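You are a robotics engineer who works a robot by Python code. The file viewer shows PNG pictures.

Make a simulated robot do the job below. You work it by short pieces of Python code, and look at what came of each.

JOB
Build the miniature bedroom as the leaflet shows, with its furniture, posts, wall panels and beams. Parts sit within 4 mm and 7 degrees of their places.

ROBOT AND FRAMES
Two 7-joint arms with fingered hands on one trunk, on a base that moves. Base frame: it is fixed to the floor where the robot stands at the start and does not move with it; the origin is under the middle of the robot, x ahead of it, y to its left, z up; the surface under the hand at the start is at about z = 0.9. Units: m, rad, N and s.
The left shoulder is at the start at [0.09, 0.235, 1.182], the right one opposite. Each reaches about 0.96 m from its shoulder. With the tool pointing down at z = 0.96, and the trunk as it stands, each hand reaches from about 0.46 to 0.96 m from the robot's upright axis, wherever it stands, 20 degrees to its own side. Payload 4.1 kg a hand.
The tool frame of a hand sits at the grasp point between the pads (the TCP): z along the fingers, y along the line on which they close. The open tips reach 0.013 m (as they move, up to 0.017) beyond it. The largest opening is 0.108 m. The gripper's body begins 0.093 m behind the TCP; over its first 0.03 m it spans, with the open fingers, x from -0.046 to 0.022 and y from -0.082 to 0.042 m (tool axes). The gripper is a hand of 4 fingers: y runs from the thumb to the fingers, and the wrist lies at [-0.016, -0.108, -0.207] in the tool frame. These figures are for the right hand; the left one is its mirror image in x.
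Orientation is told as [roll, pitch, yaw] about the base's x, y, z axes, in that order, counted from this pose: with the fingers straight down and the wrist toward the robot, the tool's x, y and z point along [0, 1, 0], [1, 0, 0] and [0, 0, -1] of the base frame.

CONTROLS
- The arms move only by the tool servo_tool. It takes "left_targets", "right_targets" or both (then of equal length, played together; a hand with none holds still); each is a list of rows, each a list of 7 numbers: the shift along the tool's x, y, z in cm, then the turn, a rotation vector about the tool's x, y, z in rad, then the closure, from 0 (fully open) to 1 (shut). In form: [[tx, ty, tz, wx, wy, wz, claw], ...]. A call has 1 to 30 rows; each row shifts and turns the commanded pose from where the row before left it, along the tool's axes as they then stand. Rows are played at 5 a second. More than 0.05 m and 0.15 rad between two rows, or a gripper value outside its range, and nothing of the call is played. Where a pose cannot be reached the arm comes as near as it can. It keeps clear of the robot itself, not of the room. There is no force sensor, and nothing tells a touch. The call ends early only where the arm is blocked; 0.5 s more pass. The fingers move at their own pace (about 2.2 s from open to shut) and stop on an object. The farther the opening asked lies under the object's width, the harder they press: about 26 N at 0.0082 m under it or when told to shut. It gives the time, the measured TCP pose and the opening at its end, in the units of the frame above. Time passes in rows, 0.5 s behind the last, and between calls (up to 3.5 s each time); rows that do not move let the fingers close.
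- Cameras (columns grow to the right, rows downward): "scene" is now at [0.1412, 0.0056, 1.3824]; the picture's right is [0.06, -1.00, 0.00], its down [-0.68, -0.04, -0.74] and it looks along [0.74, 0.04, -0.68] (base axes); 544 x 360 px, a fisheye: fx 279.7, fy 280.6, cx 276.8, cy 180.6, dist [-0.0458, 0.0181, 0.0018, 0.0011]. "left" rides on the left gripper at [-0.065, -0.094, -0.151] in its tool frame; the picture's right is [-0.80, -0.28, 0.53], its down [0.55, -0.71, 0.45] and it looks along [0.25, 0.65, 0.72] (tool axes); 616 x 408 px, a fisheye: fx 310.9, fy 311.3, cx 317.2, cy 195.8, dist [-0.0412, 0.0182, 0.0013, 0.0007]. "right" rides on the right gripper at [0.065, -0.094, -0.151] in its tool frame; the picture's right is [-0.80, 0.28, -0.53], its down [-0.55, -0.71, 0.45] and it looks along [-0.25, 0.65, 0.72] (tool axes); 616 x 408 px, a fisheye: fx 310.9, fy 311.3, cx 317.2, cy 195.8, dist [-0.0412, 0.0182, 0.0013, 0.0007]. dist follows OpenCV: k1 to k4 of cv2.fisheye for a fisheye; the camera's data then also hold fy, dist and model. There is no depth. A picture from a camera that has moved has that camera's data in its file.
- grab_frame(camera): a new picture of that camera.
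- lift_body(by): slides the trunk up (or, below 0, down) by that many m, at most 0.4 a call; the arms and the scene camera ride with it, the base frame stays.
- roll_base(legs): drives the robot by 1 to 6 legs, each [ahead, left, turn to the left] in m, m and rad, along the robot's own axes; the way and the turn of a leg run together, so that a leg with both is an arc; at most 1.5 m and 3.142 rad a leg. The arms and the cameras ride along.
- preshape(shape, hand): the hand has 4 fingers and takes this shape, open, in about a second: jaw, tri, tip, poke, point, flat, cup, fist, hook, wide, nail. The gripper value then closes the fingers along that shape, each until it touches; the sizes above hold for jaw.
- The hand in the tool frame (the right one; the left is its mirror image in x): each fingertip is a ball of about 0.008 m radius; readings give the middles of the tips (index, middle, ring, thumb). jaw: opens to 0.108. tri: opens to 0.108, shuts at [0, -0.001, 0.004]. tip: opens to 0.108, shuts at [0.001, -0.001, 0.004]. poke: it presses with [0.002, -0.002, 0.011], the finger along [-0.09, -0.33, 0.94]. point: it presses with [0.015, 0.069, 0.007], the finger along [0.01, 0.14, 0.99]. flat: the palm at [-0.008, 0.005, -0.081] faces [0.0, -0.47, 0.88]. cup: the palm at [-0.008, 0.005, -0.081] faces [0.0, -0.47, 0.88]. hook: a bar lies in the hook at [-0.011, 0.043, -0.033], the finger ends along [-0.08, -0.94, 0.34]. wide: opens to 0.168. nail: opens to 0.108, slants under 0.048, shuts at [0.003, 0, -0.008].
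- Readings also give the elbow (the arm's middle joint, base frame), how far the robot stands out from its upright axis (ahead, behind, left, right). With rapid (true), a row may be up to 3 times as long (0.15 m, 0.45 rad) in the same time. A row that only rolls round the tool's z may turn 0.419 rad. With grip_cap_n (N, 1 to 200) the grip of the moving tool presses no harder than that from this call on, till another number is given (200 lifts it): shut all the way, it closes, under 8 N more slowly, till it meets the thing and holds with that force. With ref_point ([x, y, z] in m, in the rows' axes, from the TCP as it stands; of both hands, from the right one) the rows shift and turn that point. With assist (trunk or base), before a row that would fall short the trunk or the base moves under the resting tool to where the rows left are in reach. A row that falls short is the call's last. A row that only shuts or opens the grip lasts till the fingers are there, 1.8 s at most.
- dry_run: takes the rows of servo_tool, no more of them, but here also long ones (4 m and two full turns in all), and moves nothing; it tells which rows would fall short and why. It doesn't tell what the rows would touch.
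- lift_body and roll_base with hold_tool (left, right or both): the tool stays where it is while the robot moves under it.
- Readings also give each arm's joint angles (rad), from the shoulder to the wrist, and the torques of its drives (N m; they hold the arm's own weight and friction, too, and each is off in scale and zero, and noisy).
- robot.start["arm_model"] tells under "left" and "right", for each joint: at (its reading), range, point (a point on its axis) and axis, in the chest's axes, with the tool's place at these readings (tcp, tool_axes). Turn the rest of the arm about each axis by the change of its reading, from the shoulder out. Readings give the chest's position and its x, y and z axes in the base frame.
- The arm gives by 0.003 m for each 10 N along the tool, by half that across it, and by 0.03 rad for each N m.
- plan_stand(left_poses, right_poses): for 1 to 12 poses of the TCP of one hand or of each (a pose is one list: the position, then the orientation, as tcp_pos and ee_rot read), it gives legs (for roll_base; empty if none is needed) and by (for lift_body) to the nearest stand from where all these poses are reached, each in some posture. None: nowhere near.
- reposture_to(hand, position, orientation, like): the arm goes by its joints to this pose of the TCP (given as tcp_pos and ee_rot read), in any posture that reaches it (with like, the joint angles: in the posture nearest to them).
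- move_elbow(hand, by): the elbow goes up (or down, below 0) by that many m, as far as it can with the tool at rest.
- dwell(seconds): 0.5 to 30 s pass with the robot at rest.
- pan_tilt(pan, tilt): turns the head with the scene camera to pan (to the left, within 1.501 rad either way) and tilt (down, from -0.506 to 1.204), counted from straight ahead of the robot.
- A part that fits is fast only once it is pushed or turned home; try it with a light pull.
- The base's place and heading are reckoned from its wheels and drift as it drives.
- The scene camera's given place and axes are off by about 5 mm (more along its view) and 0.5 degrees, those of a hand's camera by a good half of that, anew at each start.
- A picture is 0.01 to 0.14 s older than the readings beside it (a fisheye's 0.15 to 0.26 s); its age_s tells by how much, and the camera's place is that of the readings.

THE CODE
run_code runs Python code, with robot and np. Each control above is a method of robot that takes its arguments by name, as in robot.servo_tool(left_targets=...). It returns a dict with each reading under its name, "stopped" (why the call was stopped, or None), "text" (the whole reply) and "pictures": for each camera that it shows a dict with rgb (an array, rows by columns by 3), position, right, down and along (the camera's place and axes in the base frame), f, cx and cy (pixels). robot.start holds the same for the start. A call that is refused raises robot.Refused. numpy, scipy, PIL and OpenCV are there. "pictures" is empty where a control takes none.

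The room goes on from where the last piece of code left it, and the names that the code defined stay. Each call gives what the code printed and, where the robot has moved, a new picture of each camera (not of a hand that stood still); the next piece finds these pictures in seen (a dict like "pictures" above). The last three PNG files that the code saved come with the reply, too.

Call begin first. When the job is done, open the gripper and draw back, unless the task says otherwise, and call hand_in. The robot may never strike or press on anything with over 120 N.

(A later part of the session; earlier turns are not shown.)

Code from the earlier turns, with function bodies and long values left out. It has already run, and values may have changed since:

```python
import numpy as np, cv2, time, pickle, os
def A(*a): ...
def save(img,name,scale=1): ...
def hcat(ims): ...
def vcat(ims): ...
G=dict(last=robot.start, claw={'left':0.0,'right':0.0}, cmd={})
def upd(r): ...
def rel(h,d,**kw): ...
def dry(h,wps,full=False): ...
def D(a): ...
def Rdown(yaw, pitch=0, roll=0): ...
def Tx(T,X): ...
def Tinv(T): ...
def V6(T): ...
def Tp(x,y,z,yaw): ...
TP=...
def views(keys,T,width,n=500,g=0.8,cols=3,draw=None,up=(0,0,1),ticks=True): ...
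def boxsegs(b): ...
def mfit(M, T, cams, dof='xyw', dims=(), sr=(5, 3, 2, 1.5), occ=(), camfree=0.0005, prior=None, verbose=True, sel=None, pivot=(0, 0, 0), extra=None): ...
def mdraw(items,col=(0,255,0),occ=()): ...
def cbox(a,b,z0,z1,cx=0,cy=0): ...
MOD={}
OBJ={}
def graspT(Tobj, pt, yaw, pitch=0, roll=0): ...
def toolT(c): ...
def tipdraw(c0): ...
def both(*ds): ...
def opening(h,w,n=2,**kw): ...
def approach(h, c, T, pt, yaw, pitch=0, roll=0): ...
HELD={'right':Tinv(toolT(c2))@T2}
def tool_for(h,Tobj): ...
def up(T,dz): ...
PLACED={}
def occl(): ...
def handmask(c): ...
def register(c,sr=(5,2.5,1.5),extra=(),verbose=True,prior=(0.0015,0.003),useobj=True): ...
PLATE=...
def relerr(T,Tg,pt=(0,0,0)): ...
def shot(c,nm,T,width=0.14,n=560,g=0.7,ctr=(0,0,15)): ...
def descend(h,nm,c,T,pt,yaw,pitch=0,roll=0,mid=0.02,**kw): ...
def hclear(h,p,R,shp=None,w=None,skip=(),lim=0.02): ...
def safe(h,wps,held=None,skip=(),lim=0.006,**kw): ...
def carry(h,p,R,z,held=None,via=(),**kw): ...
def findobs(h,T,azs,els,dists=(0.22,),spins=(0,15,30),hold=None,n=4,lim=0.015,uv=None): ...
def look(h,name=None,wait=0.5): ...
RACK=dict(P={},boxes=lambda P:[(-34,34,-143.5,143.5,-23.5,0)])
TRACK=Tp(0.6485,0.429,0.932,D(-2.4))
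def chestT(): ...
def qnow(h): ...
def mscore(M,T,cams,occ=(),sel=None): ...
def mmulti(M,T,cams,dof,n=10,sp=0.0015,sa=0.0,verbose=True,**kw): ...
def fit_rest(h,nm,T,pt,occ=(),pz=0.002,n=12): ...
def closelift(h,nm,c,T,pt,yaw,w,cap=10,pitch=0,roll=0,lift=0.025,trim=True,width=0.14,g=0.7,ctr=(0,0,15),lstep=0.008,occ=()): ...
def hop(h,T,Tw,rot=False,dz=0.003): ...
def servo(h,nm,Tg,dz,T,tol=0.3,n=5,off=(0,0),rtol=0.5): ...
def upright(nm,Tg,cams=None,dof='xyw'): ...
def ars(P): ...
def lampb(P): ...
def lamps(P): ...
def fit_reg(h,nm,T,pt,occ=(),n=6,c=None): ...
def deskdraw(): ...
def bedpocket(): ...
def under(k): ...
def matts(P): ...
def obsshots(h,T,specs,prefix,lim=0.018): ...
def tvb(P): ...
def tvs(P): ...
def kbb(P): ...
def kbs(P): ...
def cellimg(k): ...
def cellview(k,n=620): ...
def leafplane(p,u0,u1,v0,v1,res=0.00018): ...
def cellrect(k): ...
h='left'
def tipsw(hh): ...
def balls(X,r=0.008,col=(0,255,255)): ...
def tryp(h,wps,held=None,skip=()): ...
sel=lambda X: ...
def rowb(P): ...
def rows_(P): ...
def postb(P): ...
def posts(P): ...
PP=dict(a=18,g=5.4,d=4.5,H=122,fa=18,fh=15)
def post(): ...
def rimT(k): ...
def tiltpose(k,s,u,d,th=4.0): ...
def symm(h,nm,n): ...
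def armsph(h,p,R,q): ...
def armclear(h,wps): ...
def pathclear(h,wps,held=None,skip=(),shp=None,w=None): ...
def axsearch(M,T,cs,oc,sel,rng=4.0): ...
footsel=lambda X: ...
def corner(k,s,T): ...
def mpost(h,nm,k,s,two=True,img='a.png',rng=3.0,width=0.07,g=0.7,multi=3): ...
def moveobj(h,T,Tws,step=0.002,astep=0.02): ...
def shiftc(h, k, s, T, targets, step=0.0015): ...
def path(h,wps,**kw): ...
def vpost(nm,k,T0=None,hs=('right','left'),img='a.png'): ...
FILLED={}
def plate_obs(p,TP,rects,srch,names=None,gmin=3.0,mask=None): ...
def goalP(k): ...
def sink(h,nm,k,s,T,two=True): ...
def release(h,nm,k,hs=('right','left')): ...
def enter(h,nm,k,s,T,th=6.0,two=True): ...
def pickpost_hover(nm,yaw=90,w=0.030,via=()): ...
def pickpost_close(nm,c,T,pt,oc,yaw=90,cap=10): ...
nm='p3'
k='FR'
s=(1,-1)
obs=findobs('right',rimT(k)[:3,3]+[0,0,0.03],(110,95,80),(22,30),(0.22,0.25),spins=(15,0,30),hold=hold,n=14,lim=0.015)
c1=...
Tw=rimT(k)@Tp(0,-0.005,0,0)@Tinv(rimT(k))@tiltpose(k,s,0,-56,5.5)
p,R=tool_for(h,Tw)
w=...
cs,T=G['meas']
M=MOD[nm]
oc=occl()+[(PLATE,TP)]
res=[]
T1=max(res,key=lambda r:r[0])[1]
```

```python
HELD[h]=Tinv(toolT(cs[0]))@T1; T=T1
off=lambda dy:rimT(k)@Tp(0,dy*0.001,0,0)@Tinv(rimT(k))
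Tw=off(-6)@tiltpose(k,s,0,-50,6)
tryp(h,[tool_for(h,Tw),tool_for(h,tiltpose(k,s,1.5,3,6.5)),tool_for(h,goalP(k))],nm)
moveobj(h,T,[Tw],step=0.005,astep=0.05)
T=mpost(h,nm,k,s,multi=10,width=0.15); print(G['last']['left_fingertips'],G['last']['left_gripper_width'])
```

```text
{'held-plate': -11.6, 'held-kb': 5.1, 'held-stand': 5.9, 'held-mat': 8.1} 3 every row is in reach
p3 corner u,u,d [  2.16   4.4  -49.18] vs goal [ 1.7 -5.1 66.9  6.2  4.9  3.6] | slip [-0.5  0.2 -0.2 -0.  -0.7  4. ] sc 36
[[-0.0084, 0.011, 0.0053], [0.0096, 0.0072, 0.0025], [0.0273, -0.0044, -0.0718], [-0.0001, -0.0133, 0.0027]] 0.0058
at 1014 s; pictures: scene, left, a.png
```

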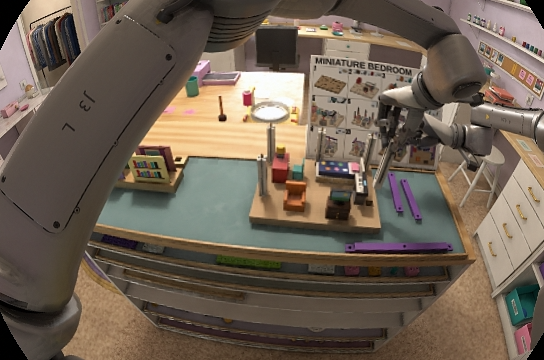

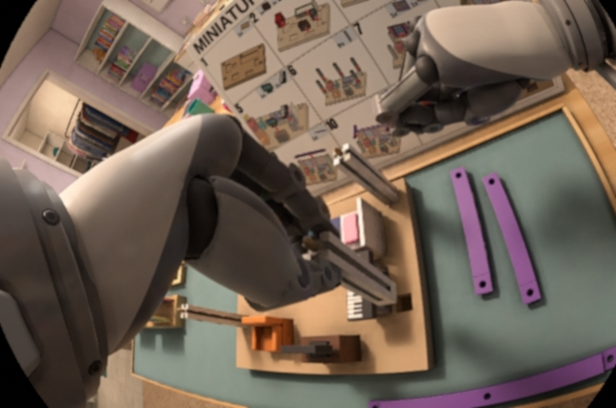

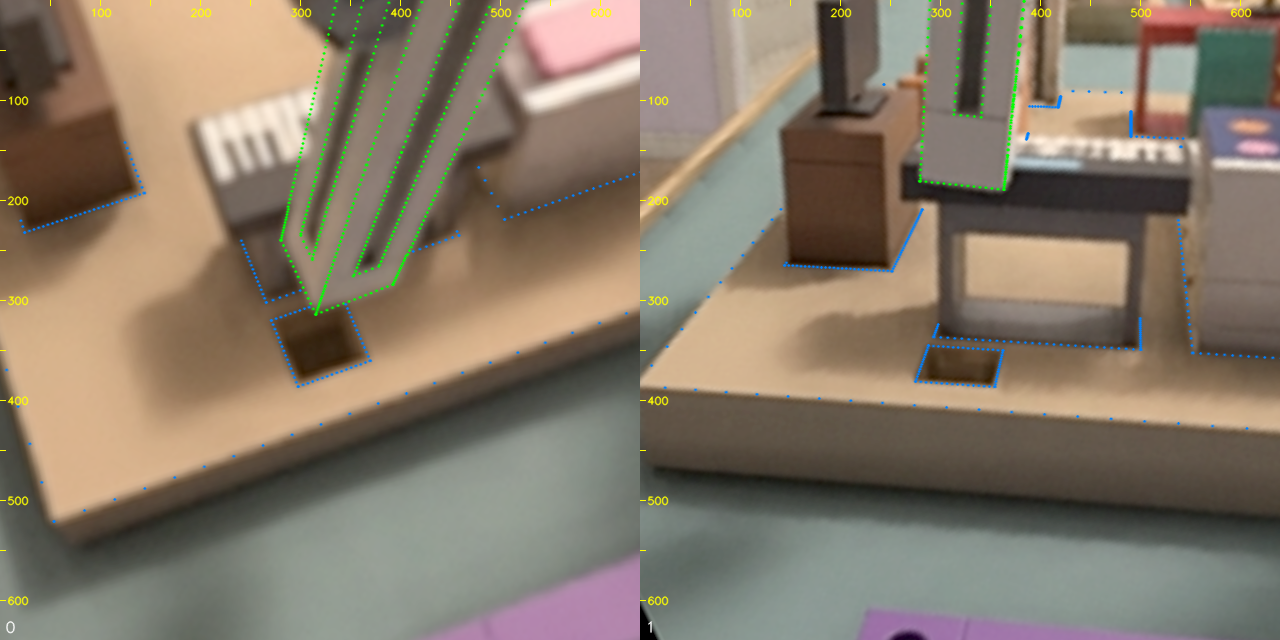

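```python
moveobj(h,T,[off(-6)@tiltpose(k,s,0,-45,6),off(-5)@tiltpose(k,s,-1,-20,6),off(-3)@tiltpose(k,s,-1.5,-9,6)],step=0.008,astep=0.05)
T=mpost(h,nm,k,s,multi=10,width=0.1); print(G['last']['left_fingertips'],G['last']['left_gripper_width'])
```

```text
p3 corner u,u,d [-3.54  3.09 -9.17] vs goal [-2.7 -2.5 27.1  5.7  6.9 -4.6] | slip [ 0.4 -0.3  0.1 -0.   0.5 -4.9] sc 48
[[-0.0084, 0.011, 0.0053], [0.0102, 0.0063, 0.003], [0.0273, -0.0044, -0.0718], [-0.0001, -0.0133, 0.0027]] 0.0063
at 1016 s; pictures: scene, left, a.png
```

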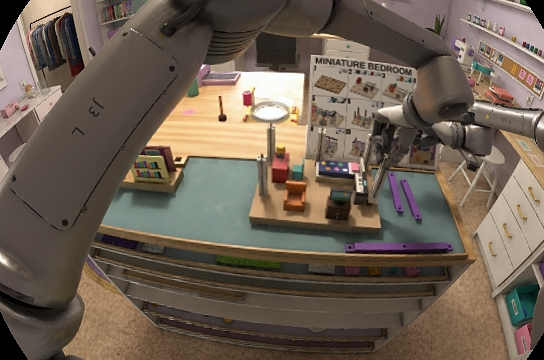

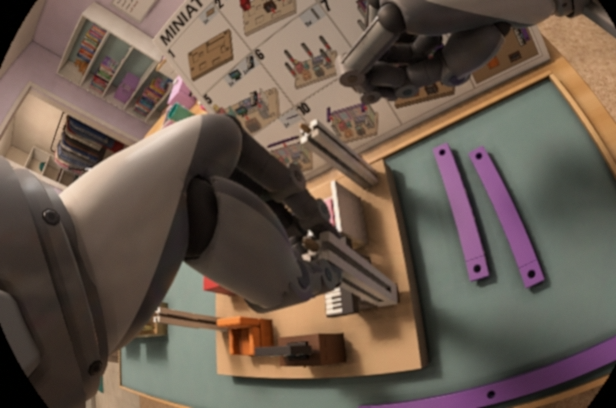

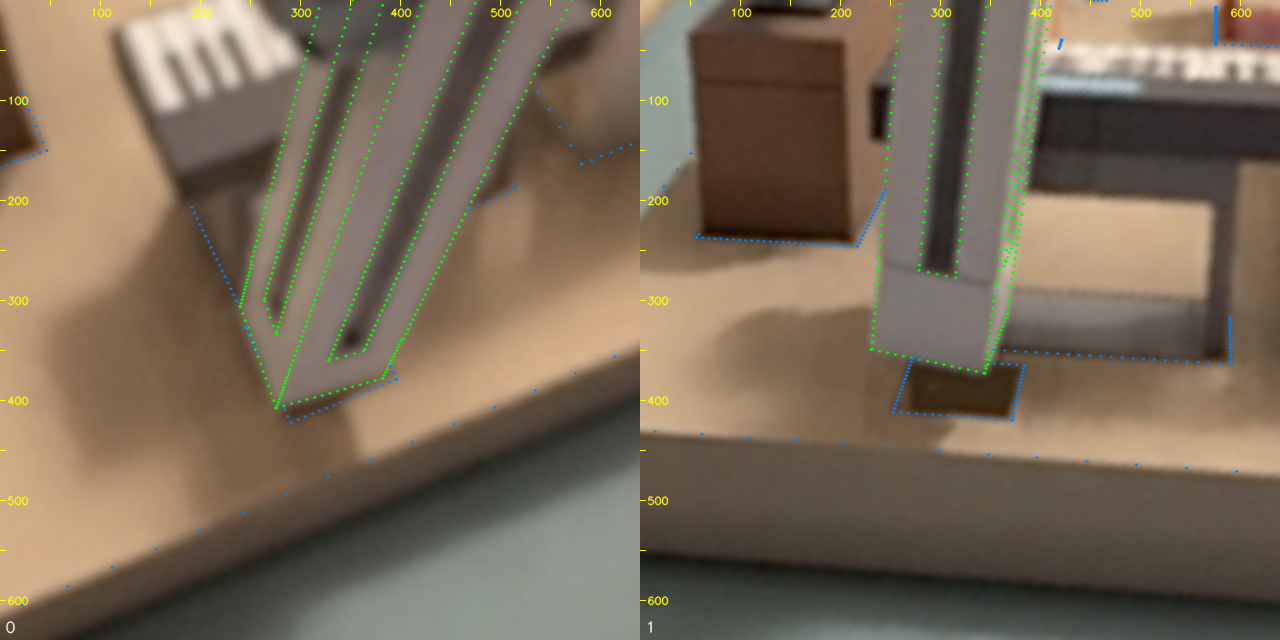

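```python
T,ok=enter(h,nm,k,s,T@Tp(0,0,0,D(1.8)))
print(G['last']['left_fingertips'],G['last']['left_gripper_width'])
```

```text
p3 corner u,u,d [-1.61 -1.41 -2.44] vs goal [-1.1  1.7 20.3  5.8  6.2 -2.9] | slip [ 0.3 -0.1  0.1  0.  -0.2 -1. ] sc 51
p3 corner u,u,d [-1.89 -1.01  1.48] vs goal [-1.3  1.4 16.4  5.6  6.3 -3.1] | slip [-0.1 -0.1  0.  -0.2  0.1 -0.2] sc 36
p3 corner u,u,d [-0.47  0.35  0.75] vs goal [ 0.2  0.  17.3  6.3  7.  -3.3] | slip [ 0.2  0.1  0.9  0.7  0.7 -0.1] sc 35
p3 corner u,u,d [-0.67  0.34  1.71] vs goal [-0.1 -0.1 16.5  6.5  7.9 -2.7] | slip [ 0.3  0.2 -0.9  0.1  1.   0.5] sc 33
p3 corner u,u,d [-0.09  0.58  0.65] vs goal [ 0.6 -0.2 17.6  6.5  8.2 -3.4] | slip [-0.1 -0.1  0.   0.1  0.2 -0.7] sc 43
corner at the walls
[[-0.0091, 0.0107, 0.0047], [0.0091, 0.0061, 0.0032], [0.0273, -0.0044, -0.0718], [-0.0003, -0.0122, 0.0037]] 0.0056
at 1024 s; pictures: scene, left, a.png
```

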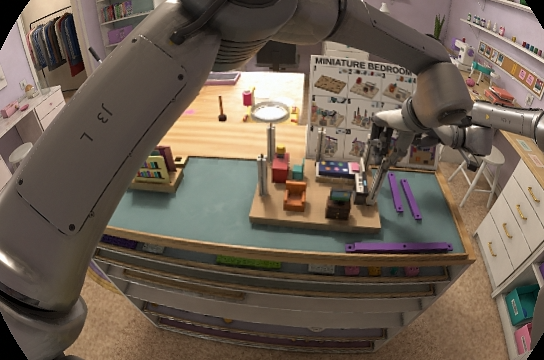

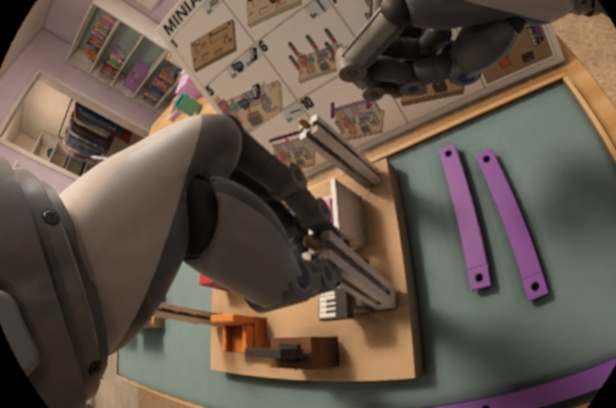

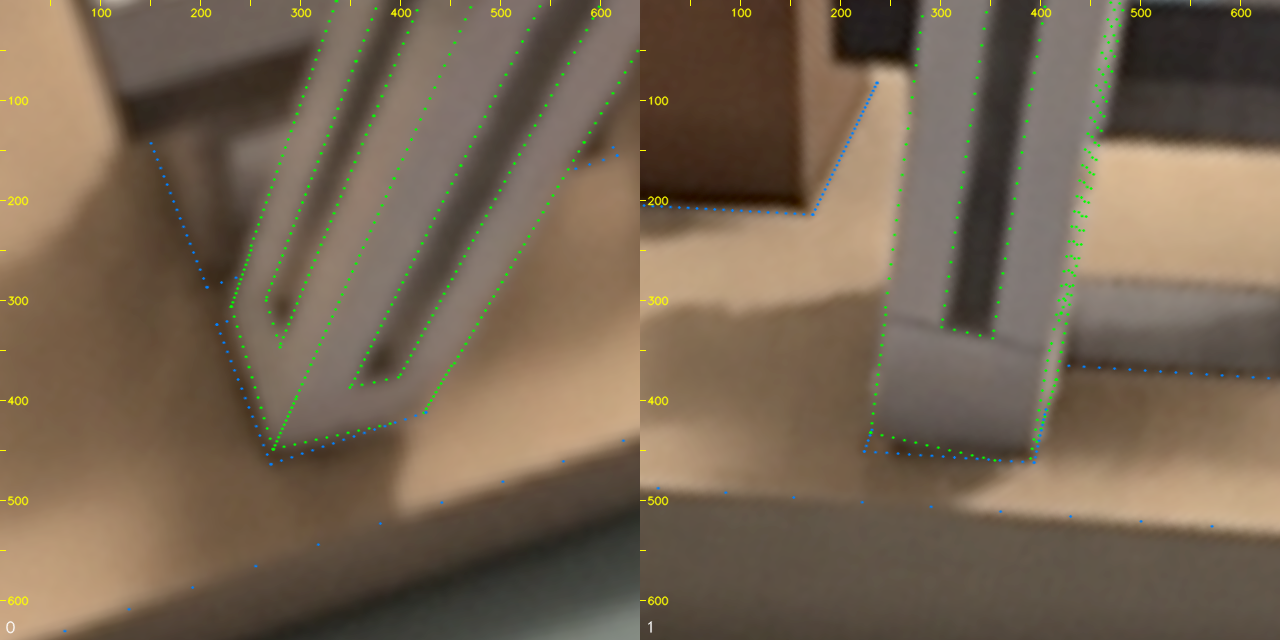

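```python
Tw=up(T@Tp(0,0,0,D(3.2)),-0.0009)
moveobj(h,T,[Tw],step=0.002,astep=0.02)
T=mpost(h,nm,k,s,multi=8,rng=2.0)
```

```text
p3 corner u,u,d [-0.19  0.1   1.83] vs goal [-0.  -0.2 16.4  6.5  8.  -0. ] | slip [-0.1 -0.2 -0.1 -0.3  0.1  0.3] sc 35
at 1026 s; pictures: scene, left, a.png
```

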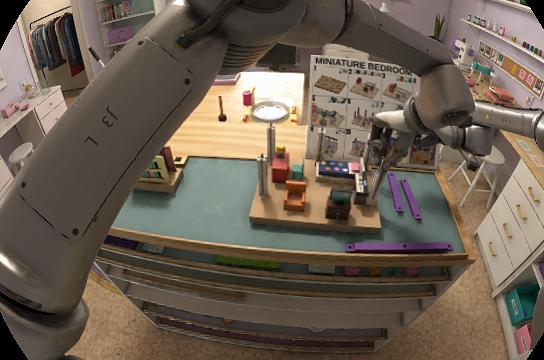

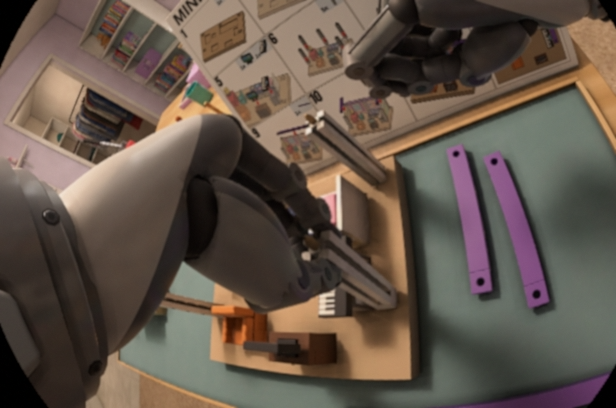

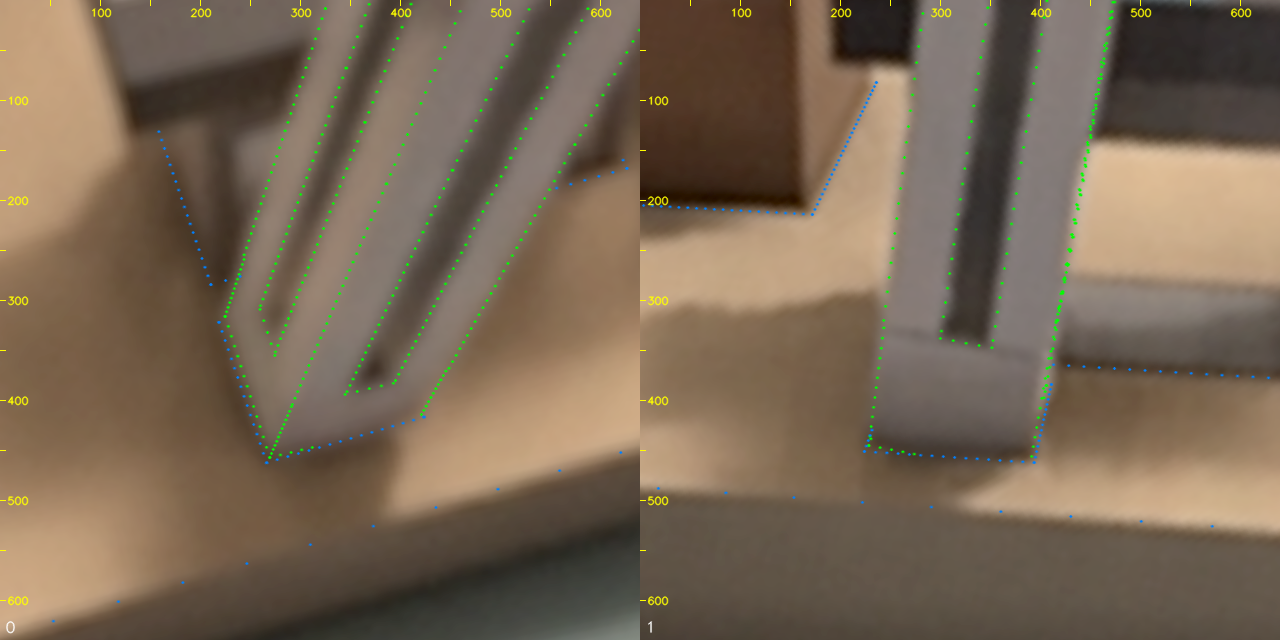

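```python
T,ok=sink(h,nm,k,s,T)
if ok:
    rel(h,[0,0,0.0011],step=0.0015,quiet=True); opening(h,0.04,2); rel(h,[0,0,0.05],step=0.012,quiet=True); T=vpost(nm,k)
```

```text
p3 corner u,u,d [-0.42  0.24  7.83] vs goal [-1.2 -1.2  8.2 -0.2  0.5  5.5] | slip [-0.7  0.   0.2 -0.2  0.5  5.6] sc 24
not in
at 1030 s; pictures: scene, left, a.png
```

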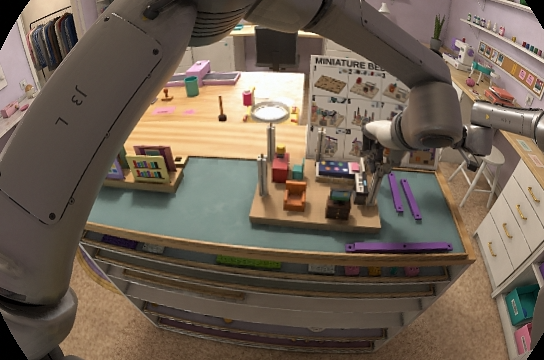

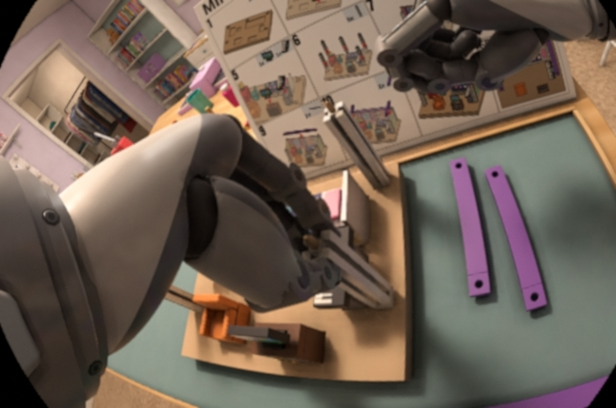

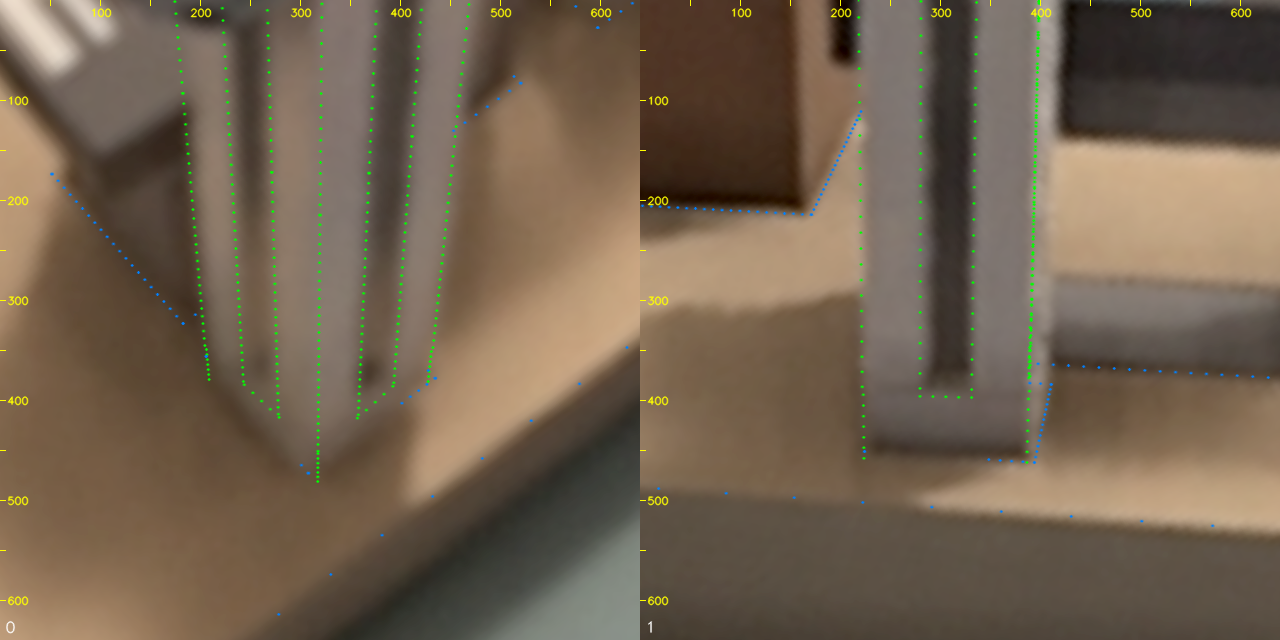

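```python
cs,_=G['meas']
T=mmulti(M,up(goalP(k),0.009),cs,'xyzuvw',n=8,sp=0.0004,sa=0.008,camfree=0.0005,prior=[0.001,0.001,0.002]+[0.03]*3,occ=oc,pivot=(0,0,5))
print(np.round(relerr(T,goalP(k)),1)); HELD[h]=Tinv(toolT(cs[0]))@T
save(views(cs,Tx(rimT(k),A(0,0,0.012)),0.07,n=640,cols=2,g=0.7,draw=mdraw([(M,T)],occ=oc)),'a.png')
```

```text
multi [482, 480, 480, 480, 480, 479, 479, 353] [ 576.9 -194.6  925.1] [-0.   0.5  0.7]
[-1.1 -1.   8.4 -0.   0.5  4.9]
at 1030 s; pictures: a.png
```

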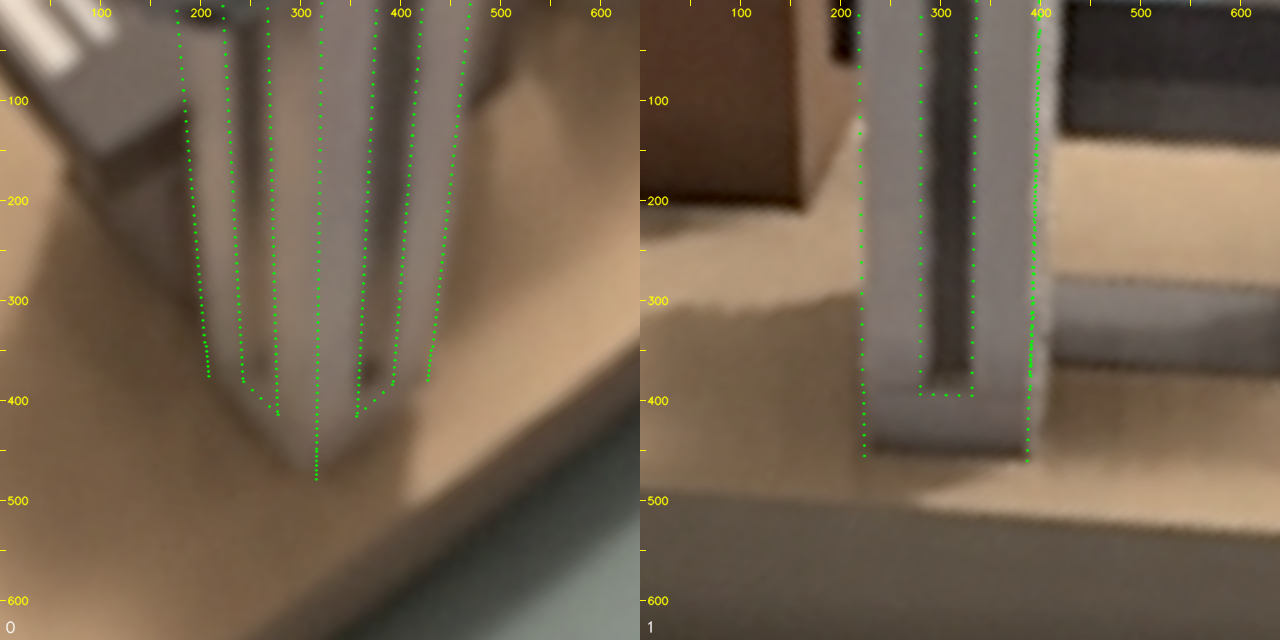

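```python
def rdepth(k,T0):
    c=register(look('right'),extra=[(M,T0)],verbose=False)
    T=mfit(M,T0,[c],'zv',sr=(2,1.5),camfree=0.0005,prior=[0.003]*3+[0.02]*3,occ=oc,pivot=(0,0,8),verbose=False)
    d,sc=axsearch(M,T,G['fitcams'],oc,lambda X:(np.abs(X[:,2]-PP['fh'])<0.01)|(X[:,2]>PP['H']-0.01),3)
    T=mfit(M,T@Tp(0,0,d*0.001,0),[c],'zv',sr=(1.5,1.2),camfree=0.0005,prior=[0.003]*3+[0.02]*3,occ=oc,pivot=(0,0,8),verbose=False)
    print(np.round(relerr(T,goalP(k)),1),int(sc.max()),G['last']['left_joint torques'])
    save(hcat([views([c],Tx(rimT(k),A(0,0,0.012)),0.07,n=640,cols=1,g=0.7,draw=mdraw([(M,T)],occ=oc)),views([c],Tx(rimT(k),A(0,0,0.1)),0.07,n=640,cols=1,g=0.7,draw=mdraw([(M,T)],occ=oc))]),'a.png'); return T
T=rdepth(k,up(goalP(k),0.009))
rel(h,[0,0,-0.007],step=0.002); T=rdepth(k,up(goalP(k),0.002))
```

```text
[-0.  -0.   7.8 -0.   0.1  0. ] 17 [22.5, 12.53, 5.0, -5.65, -0.22, 0.25, 0.08]
left pos [ 0.5803 -0.1889  1.0271] rpy(deg) [-2.2 -3.7 18.7] w 0.0056 | err mm [ 1.9 -0.7  1.5] deg [-0.   0.1  0.1]
[ 0.   0.   2.4  0.  -0.3 -0. ] 13 [22.11, 13.03, 5.12, -5.68, -0.19, 0.26, 0.01]
at 1032 s; pictures: scene, left, a.png
```

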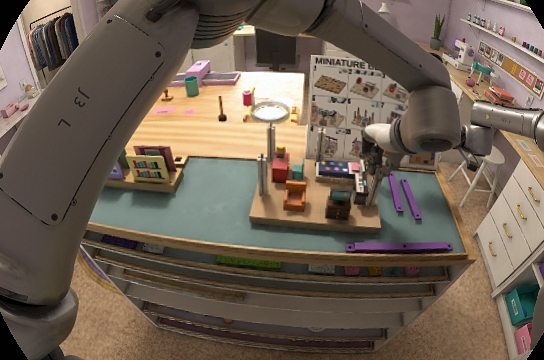

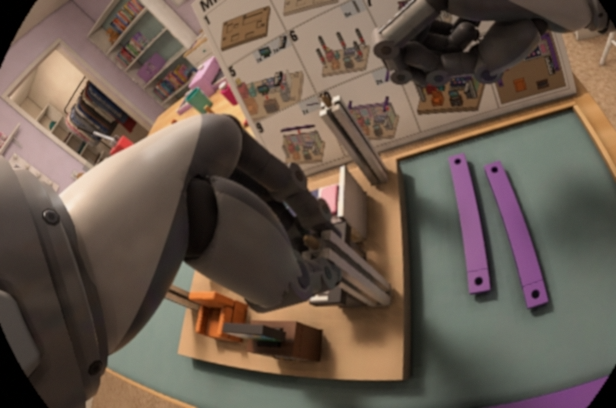

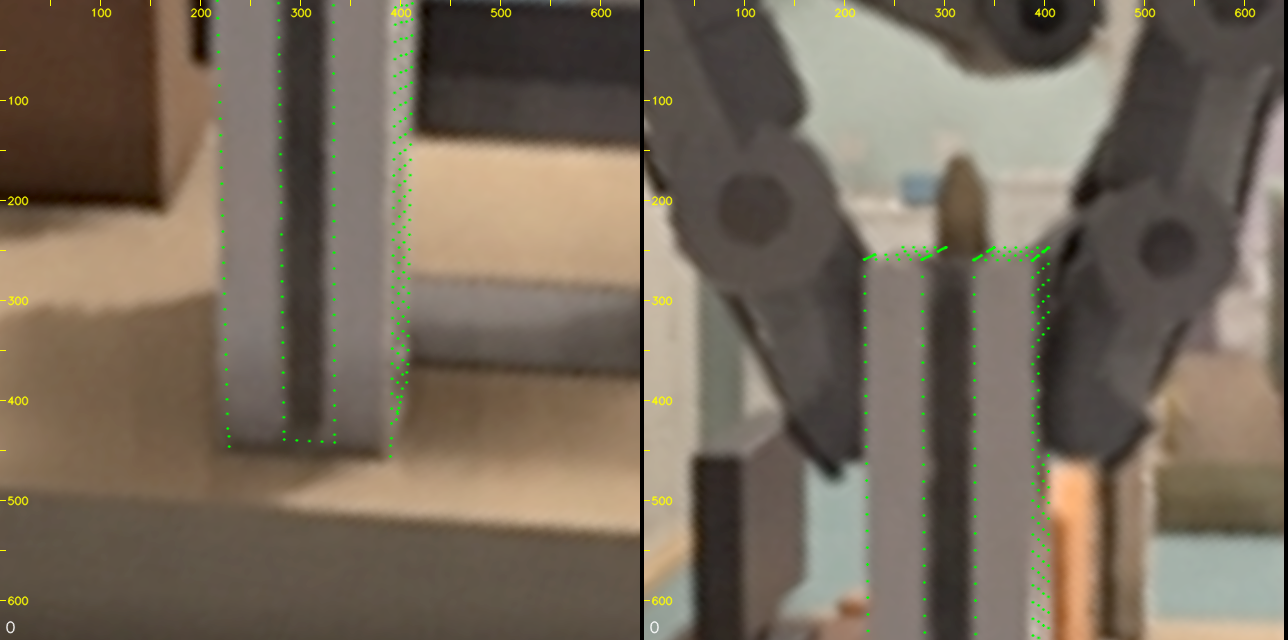

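```python
rel(h,[0,0,-0.0042],step=0.0015); T=rdepth(k,goalP(k))
rel(h,[0,0,0.0011],step=0.0015,quiet=True); opening(h,0.04,2); rel(h,[0,0,0.05],step=0.012,quiet=True); T=vpost(nm,k)
cs=G['fitcams']
c=register(look('right',wait=0)); c=register(look('left',wait=0))
```

```text
left pos [ 0.5801 -0.1892  1.0247] rpy(deg) [-2.2 -3.8 18.7] w 0.0057 | err mm [ 1.7 -1.   3.3] deg [-0.1  0.   0.1]
[ 0.   0.   0.7  0.  -0.2 -0. ] 14 [19.63, 10.88, 4.17, -4.9, -0.02, 0.11, 0.02]
p3 FR final [-0.41 -0.23  0.21 -0.07 -0.13  0.7 ] top [-0.68 -0.09  0.21] sc 29
reg right n 33 2727 med 0.18 dv [-1.   0.1 -1.8] [-0.13  0.31 -0.03]
reg left n 61 1583 med 0.15 dv [ 1.2  1.2 -2. ] [ 0.31 -0.04  0.14]
at 1038 s; pictures: scene, left, a.png
```

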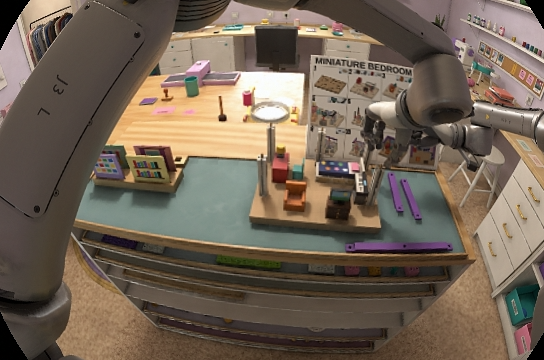

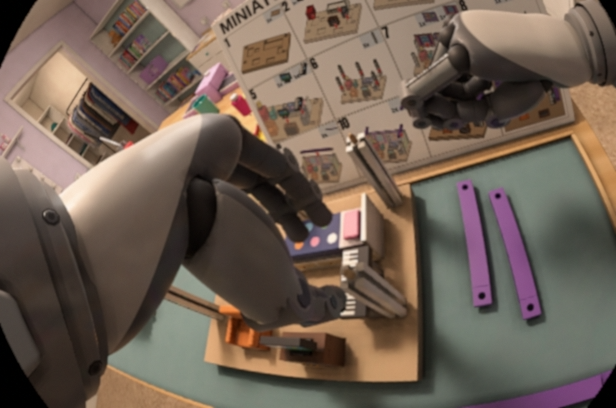

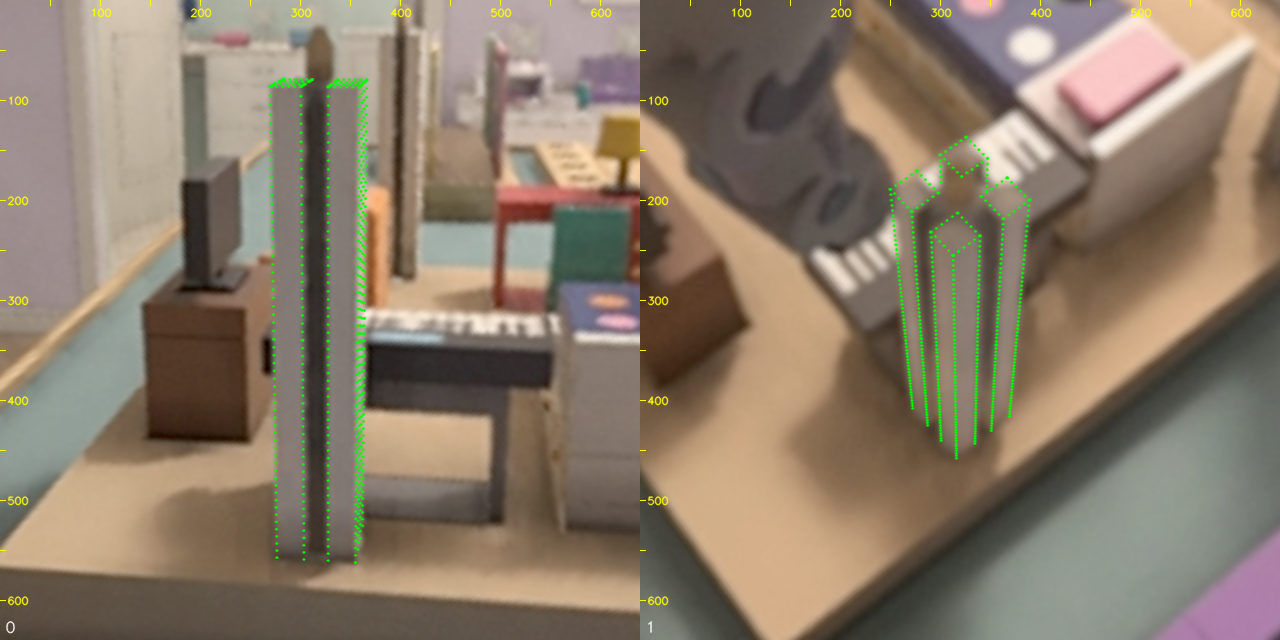

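```python
print({k:np.round(relerr(PLACED[v],goalP(k)),1) for k,v in FILLED.items()})
def panel(H=105.0): return dict(P=dict(t=4,L=115.4,H=H),boxes=lambda P:[cbox(P['t'],P['L'],0,P['H'])])
for kk in('yel','pink','purp','green'):
    ztop=OBJ[kk][2,3]+MOD[kk]['P']['H']*0.001; MOD[kk]=panel(); OBJ[kk][2,3]=ztop-0.105; print(kk,V6(OBJ[kk]))
nm='pink'; pt=(0,-0.7,92)
p,R=graspT(OBJ[nm],pt,0)
print(hclear(h,p,R,'tri',0.018))
opening(h,0.018)
carry(h,p+[0,0,0.035],R,1.11,via=[(A(0.60,0.1,1.11),Rdown(10))])
c=look(h); c['mask']=handmask(c); print(qnow(h),G['last']['left_elbow'])
save(views([c],Tx(OBJ[nm],A(0,-0.01,0.07)),0.16,n=900,cols=1,g=0.8,draw=both(mdraw([(MOD[nm],OBJ[nm]),(MOD['yel'],OBJ['yel'])]),tipdraw(c))),'a.png')
```

```text
{'FL': array([ 0.2, -0. ,  0. ,  0. , -0.3,  0.2]), 'BL': array([ 0.1,  0.4, -0.1,  0. , -0.1,  0.8]), 'BM': array([-0.4, -0.3,  0.2, -0.3,  0.2, -0.6]), 'BR': array([ 0.3,  0.1,  0.4, -0. , -0. , -0.5]), 'FR': array([-0.4, -0.2,  0.2, -0.1, -0.1,  0.7])}
yel [ 0.623   0.3566  0.9099  0.     -0.0012 -0.0385]
pink [ 0.6671  0.3552  0.9096 -0.      0.0022 -0.0397]
purp [ 0.6286  0.5071  0.91    0.     -0.0003 -0.0386]
green [ 0.6725  0.5049  0.9098 -0.0001  0.0041 -0.0407]
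{'yel': 6.9, 'pink': 7.0}
left clear {'pink': 19.3}
left pos [0.6682 0.3565 1.0418] rpy(deg) [-0.1  0.3 -1.7] w 0.0192 | err mm [1.  2.  1.5] deg [-0.   0.2  0.6]
[ 1.913  1.415 -2.002  1.623 -1.492  0.735 -2.576] [0.2805, 0.5334, 1.3462]
at 1048 s; pictures: scene, left, a.png
```

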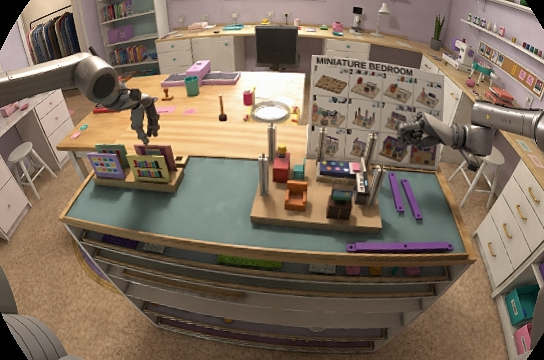

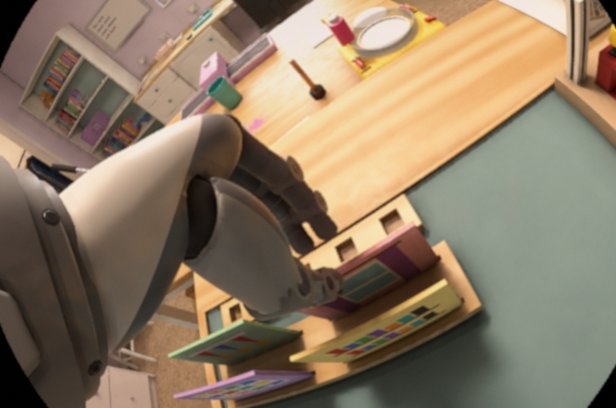

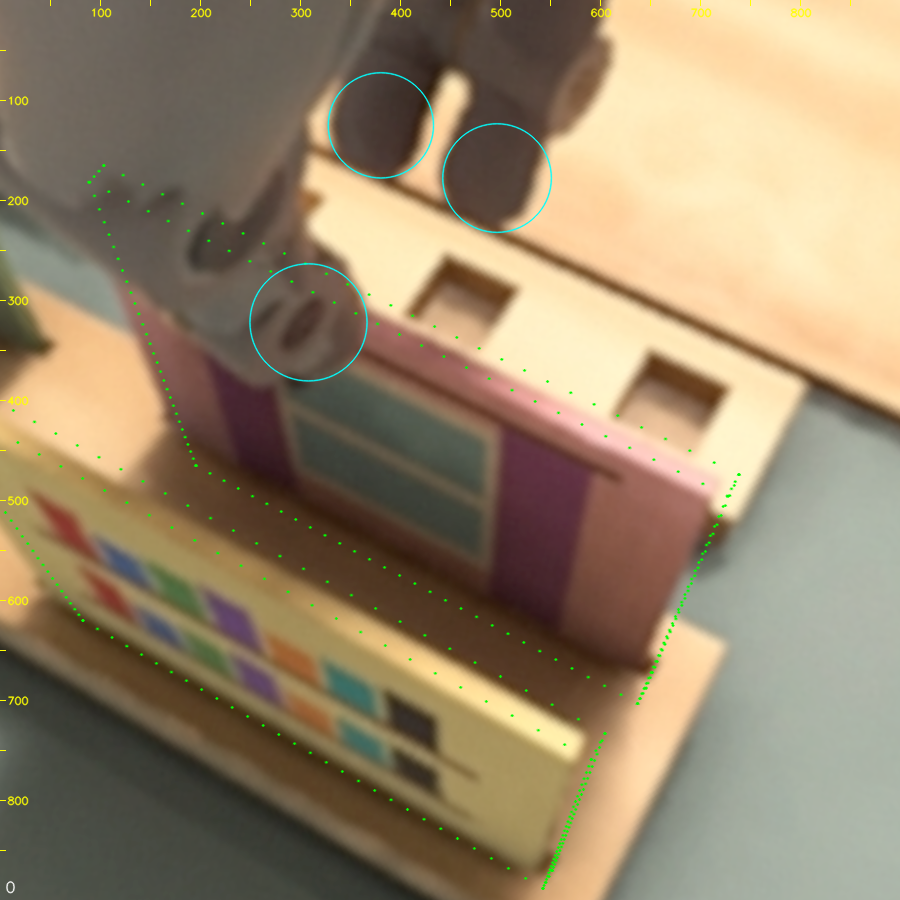

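```python
def panocc(nm): return [(MOD[kk],OBJ[kk]) for kk in('yel','pink','purp','green') if kk!=nm and kk not in PLACED]+[(RACK,TRACK)]
oc=panocc(nm)
c,T=fit_rest(h,nm,OBJ[nm]@Tp(-0.001,0.002,0,0),pt,occ=oc,pz=0.001,n=12)
i1=shot(c,nm,T,0.15,n=700,g=0.8,ctr=(0,-10,70))
save(i1,'a.png')
```

```text
multi [69, 69, 69, 69, 69, 69, 69, 68, 68, 67, 65, 59] [665.7 356.9 908.4] [-0.   0.1 -1.7]
  grasp point in tool [-0.5  0.1 37.4]
at 1048 s; pictures: scene, a.png
```

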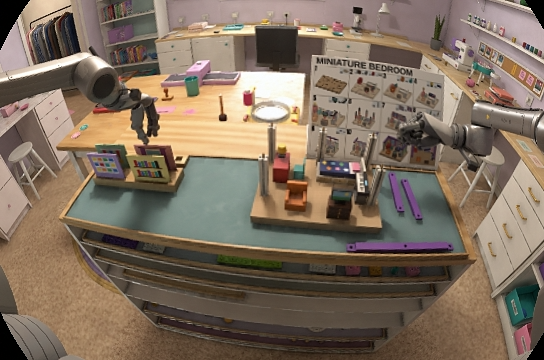

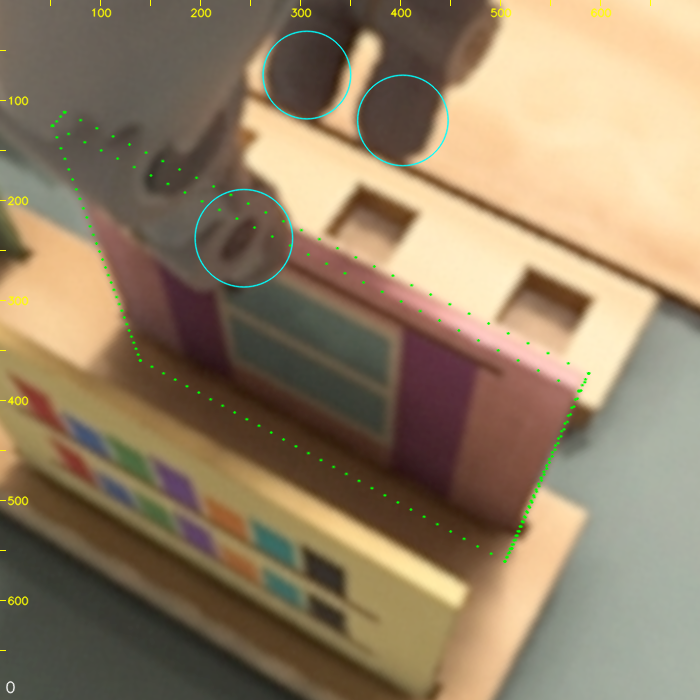

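```python
def split(S,n=2): 
    out=[]
    for a,b in S:
        a=np.array(a,float); b=np.array(b,float); m=n if np.linalg.norm(b-a)>50 else 1
        out+=[(tuple(a+(b-a)*i/m),tuple(a+(b-a)*(i+1)/m)) for i in range(m)]
    return out
def panel(H=105.0): return dict(P=dict(t=4,L=115.4,H=H),boxes=lambda P:[cbox(P['t'],P['L'],0,P['H'])],segs=lambda P:split(boxsegs(cbox(P['t'],P['L'],0,P['H']))))
for kk in('yel','pink','purp','green'): MOD[kk]=panel()
def pickpanel(nm,c,T,pt,yaw,oc,lift=0.035):
    h='left'
    c,T=descend(h,nm,c,T,pt,yaw,mid=0.026,occ=oc,n=6,pz=0.001)
    for i in range(2):
        e=Tx(Tinv(toolT(c))@T,np.array(pt)*0.001)*1000-[0,0,3.7]
        if abs(e[0])<1.5 and abs(e[1])<0.8 and abs(e[2])<1.5: break
        p,R=approach(h,c,T,pt,yaw); path(h,[(p+[0,0,0.003],R),(p,R)],step=0.003,quiet=True); c,T=fit_rest(h,nm,T,pt,occ=oc,n=3,pz=0.001)
    closelift(h,nm,c,T,pt,yaw,0.004,cap=200,lift=lift,trim=False,width=0.15,ctr=(0,-10,65),g=0.8,occ=oc,lstep=0.006)
pickpanel(nm,c,T,pt,0,oc)
```

```text
multi [108, 108, 108, 107, 52, 51] [666.2 355.5 907.3] [-0.   0.1 -2.2]
  grasp point in tool [ 0.3 -2.6  1.4]
  tips in obj [[19.7, -11.0, 93.4], [19.8, 8.6, 93.4], [-6.5, 25.6, 156.5], [-14.8, -0.9, 93.8]]
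multi [102, 97, 91] [665.2 356.3 906.5] [-0.   0.1 -2. ]
  grasp point in tool [-0.2  1.3  0.9]
multi [101, 96, 96] [662.6 356.3 907.3] [-0.   0.1 -1.7]
  grasp point in tool [ 0.2 -1.5 -2.6]
  width 0.0011
multi [101, 96, 96, 95, 95, 95, 91, 90] [664.1 355.8 907.8] [-0.1  1.1 -0.9]
  tips in obj [[4.1, -8.3, 88.8], [5.1, 7.9, 90.7], [-6.7, 27.0, 163.3], [-9.2, -1.0, 91.0]]
multi [157, 133, 133, 132, 132, 46] [662.7 358.2 943.7] [0.4 1.4 2.4]
  slip [-3.6  1.3  0.7  0.3  0.3  3.2] width 0.0001
at 1059 s; pictures: scene, left, b.png
```

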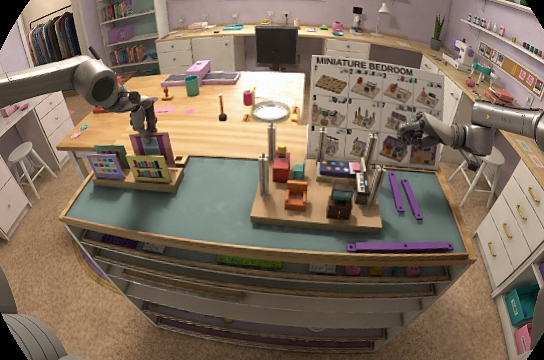

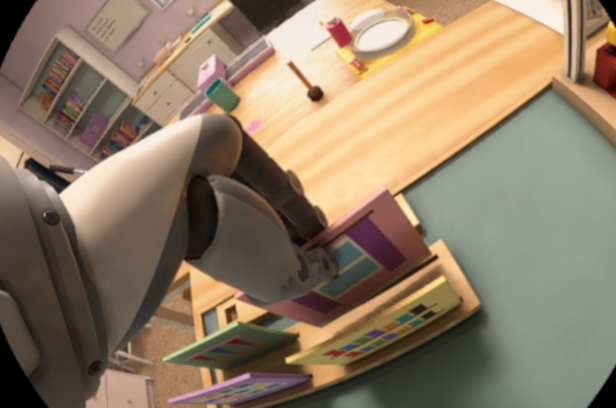

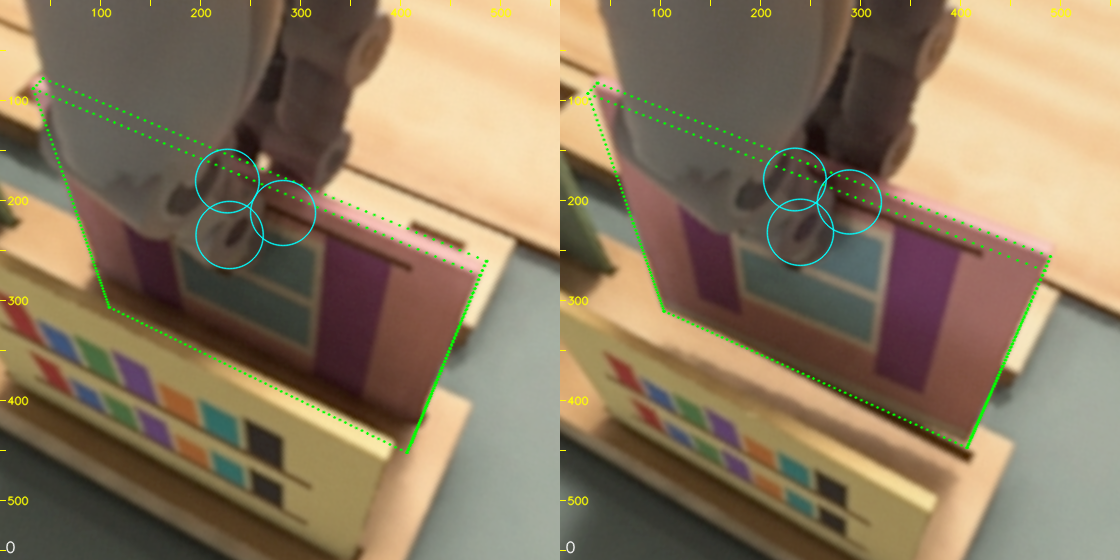

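```python
WALL=dict(pink=(0,62.5,0),purp=(0,-62.5,0),yel=(-62.5,125,90),green=(-62.5,-125,-90))
def goalW(nm): x,y,a=WALL[nm]; return TP@Tp(x*0.001,y*0.001,0,D(a))
Tg=goalW(nm)
p0,Ra=G['cmd'][h]
safe(h,[(A(p0[0]+0.002,p0[1],1.16),None,0.015)],held=nm)
hold=tool_for(h,up(Tg,0.0))
obs=findobs('right',Tx(Tg,A(0,0,0.11)),(80,70),(12,20,28),(0.26,0.30),spins=(15,0,30),hold=hold,n=14,lim=0.018)
```

```text
left clear {}
left pos [0.6685 0.3536 1.1611] rpy(deg) [-0.5 -0.1 -2.4] w 0.0002 | err mm [ 0.5 -0.6  1.1] deg [-0.3 -0.1  0. ]
(80, 12, 0.26, 15) cl 50 hh 98 tcp [ 0.814 -0.141  1.087] rpy [  0. -55.  61.] wrist [ 0.718 -0.352  1.117] cam [ 0.672 -0.266  1.097] zmin 1.046
(80, 20, 0.26, 15) cl 60 hh 90 tcp [ 0.816 -0.134  1.101] rpy [ -4. -47.  64.] wrist [ 0.72  -0.339  1.163] cam [ 0.674 -0.256  1.132] zmin 1.066
(80, 28, 0.26, 15) cl 68 hh 83 tcp [ 0.817 -0.125  1.114] rpy [ -6. -40.  66.] wrist [ 0.723 -0.319  1.206] cam [ 0.677 -0.242  1.165] zmin 1.084
(70, 12, 0.26, 15) cl 48 hh 101 tcp [ 0.791 -0.157  1.087] rpy [  0. -55.  51.] wrist [ 0.659 -0.347  1.117] cam [ 0.63  -0.255  1.097] zmin 1.046
(70, 20, 0.26, 15) cl 69 hh 93 tcp [ 0.794 -0.15   1.101] rpy [ -4. -47.  54.] wrist [ 0.664 -0.335  1.163] cam [ 0.633 -0.245  1.132] zmin 1.066
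(70, 28, 0.26, 15) cl 88 hh 85 tcp [ 0.797 -0.141  1.114] rpy [ -6. -40.  56.] wrist [ 0.671 -0.316  1.206] cam [ 0.638 -0.232  1.165] zmin 1.084
(80, 12, 0.3, 15) cl 59 hh 131 tcp [ 0.808 -0.18   1.095] rpy [  0. -55.  61.] wrist [ 0.711 -0.391  1.125] cam [ 0.666 -0.305  1.105] zmin 1.055
(80, 20, 0.3, 15) cl 72 hh 122 tcp [ 0.809 -0.171  1.115] rpy [ -4. -47.  64.] wrist [ 0.714 -0.376  1.176] cam [ 0.668 -0.293  1.145] zmin 1.079
(80, 28, 0.3, 15) cl 82 hh 114 tcp [ 0.811 -0.16   1.133] rpy [ -6. -40.  66.] wrist [ 0.717 -0.354  1.224] cam [ 0.67  -0.277  1.183] zmin 1.103
(70, 12, 0.3, 15) cl 54 hh 134 tcp [ 0.778 -0.193  1.095] rpy [  0. -55.  51.] wrist [ 0.646 -0.384  1.125] cam [ 0.616 -0.292  1.105] zmin 1.055
(70, 20, 0.3, 15) cl 75 hh 125 tcp [ 0.781 -0.185  1.115] rpy [ -4. -47.  54.] wrist [ 0.651 -0.37   1.176] cam [ 0.62  -0.281  1.145] zmin 1.079
(70, 28, 0.3, 15) cl 98 hh 116 tcp [ 0.785 -0.174  1.133] rpy [ -6. -40.  56.] wrist [ 0.659 -0.349  1.224] cam [ 0.626 -0.265  1.183] zmin 1.103
at 1061 s; pictures: scene, left
```

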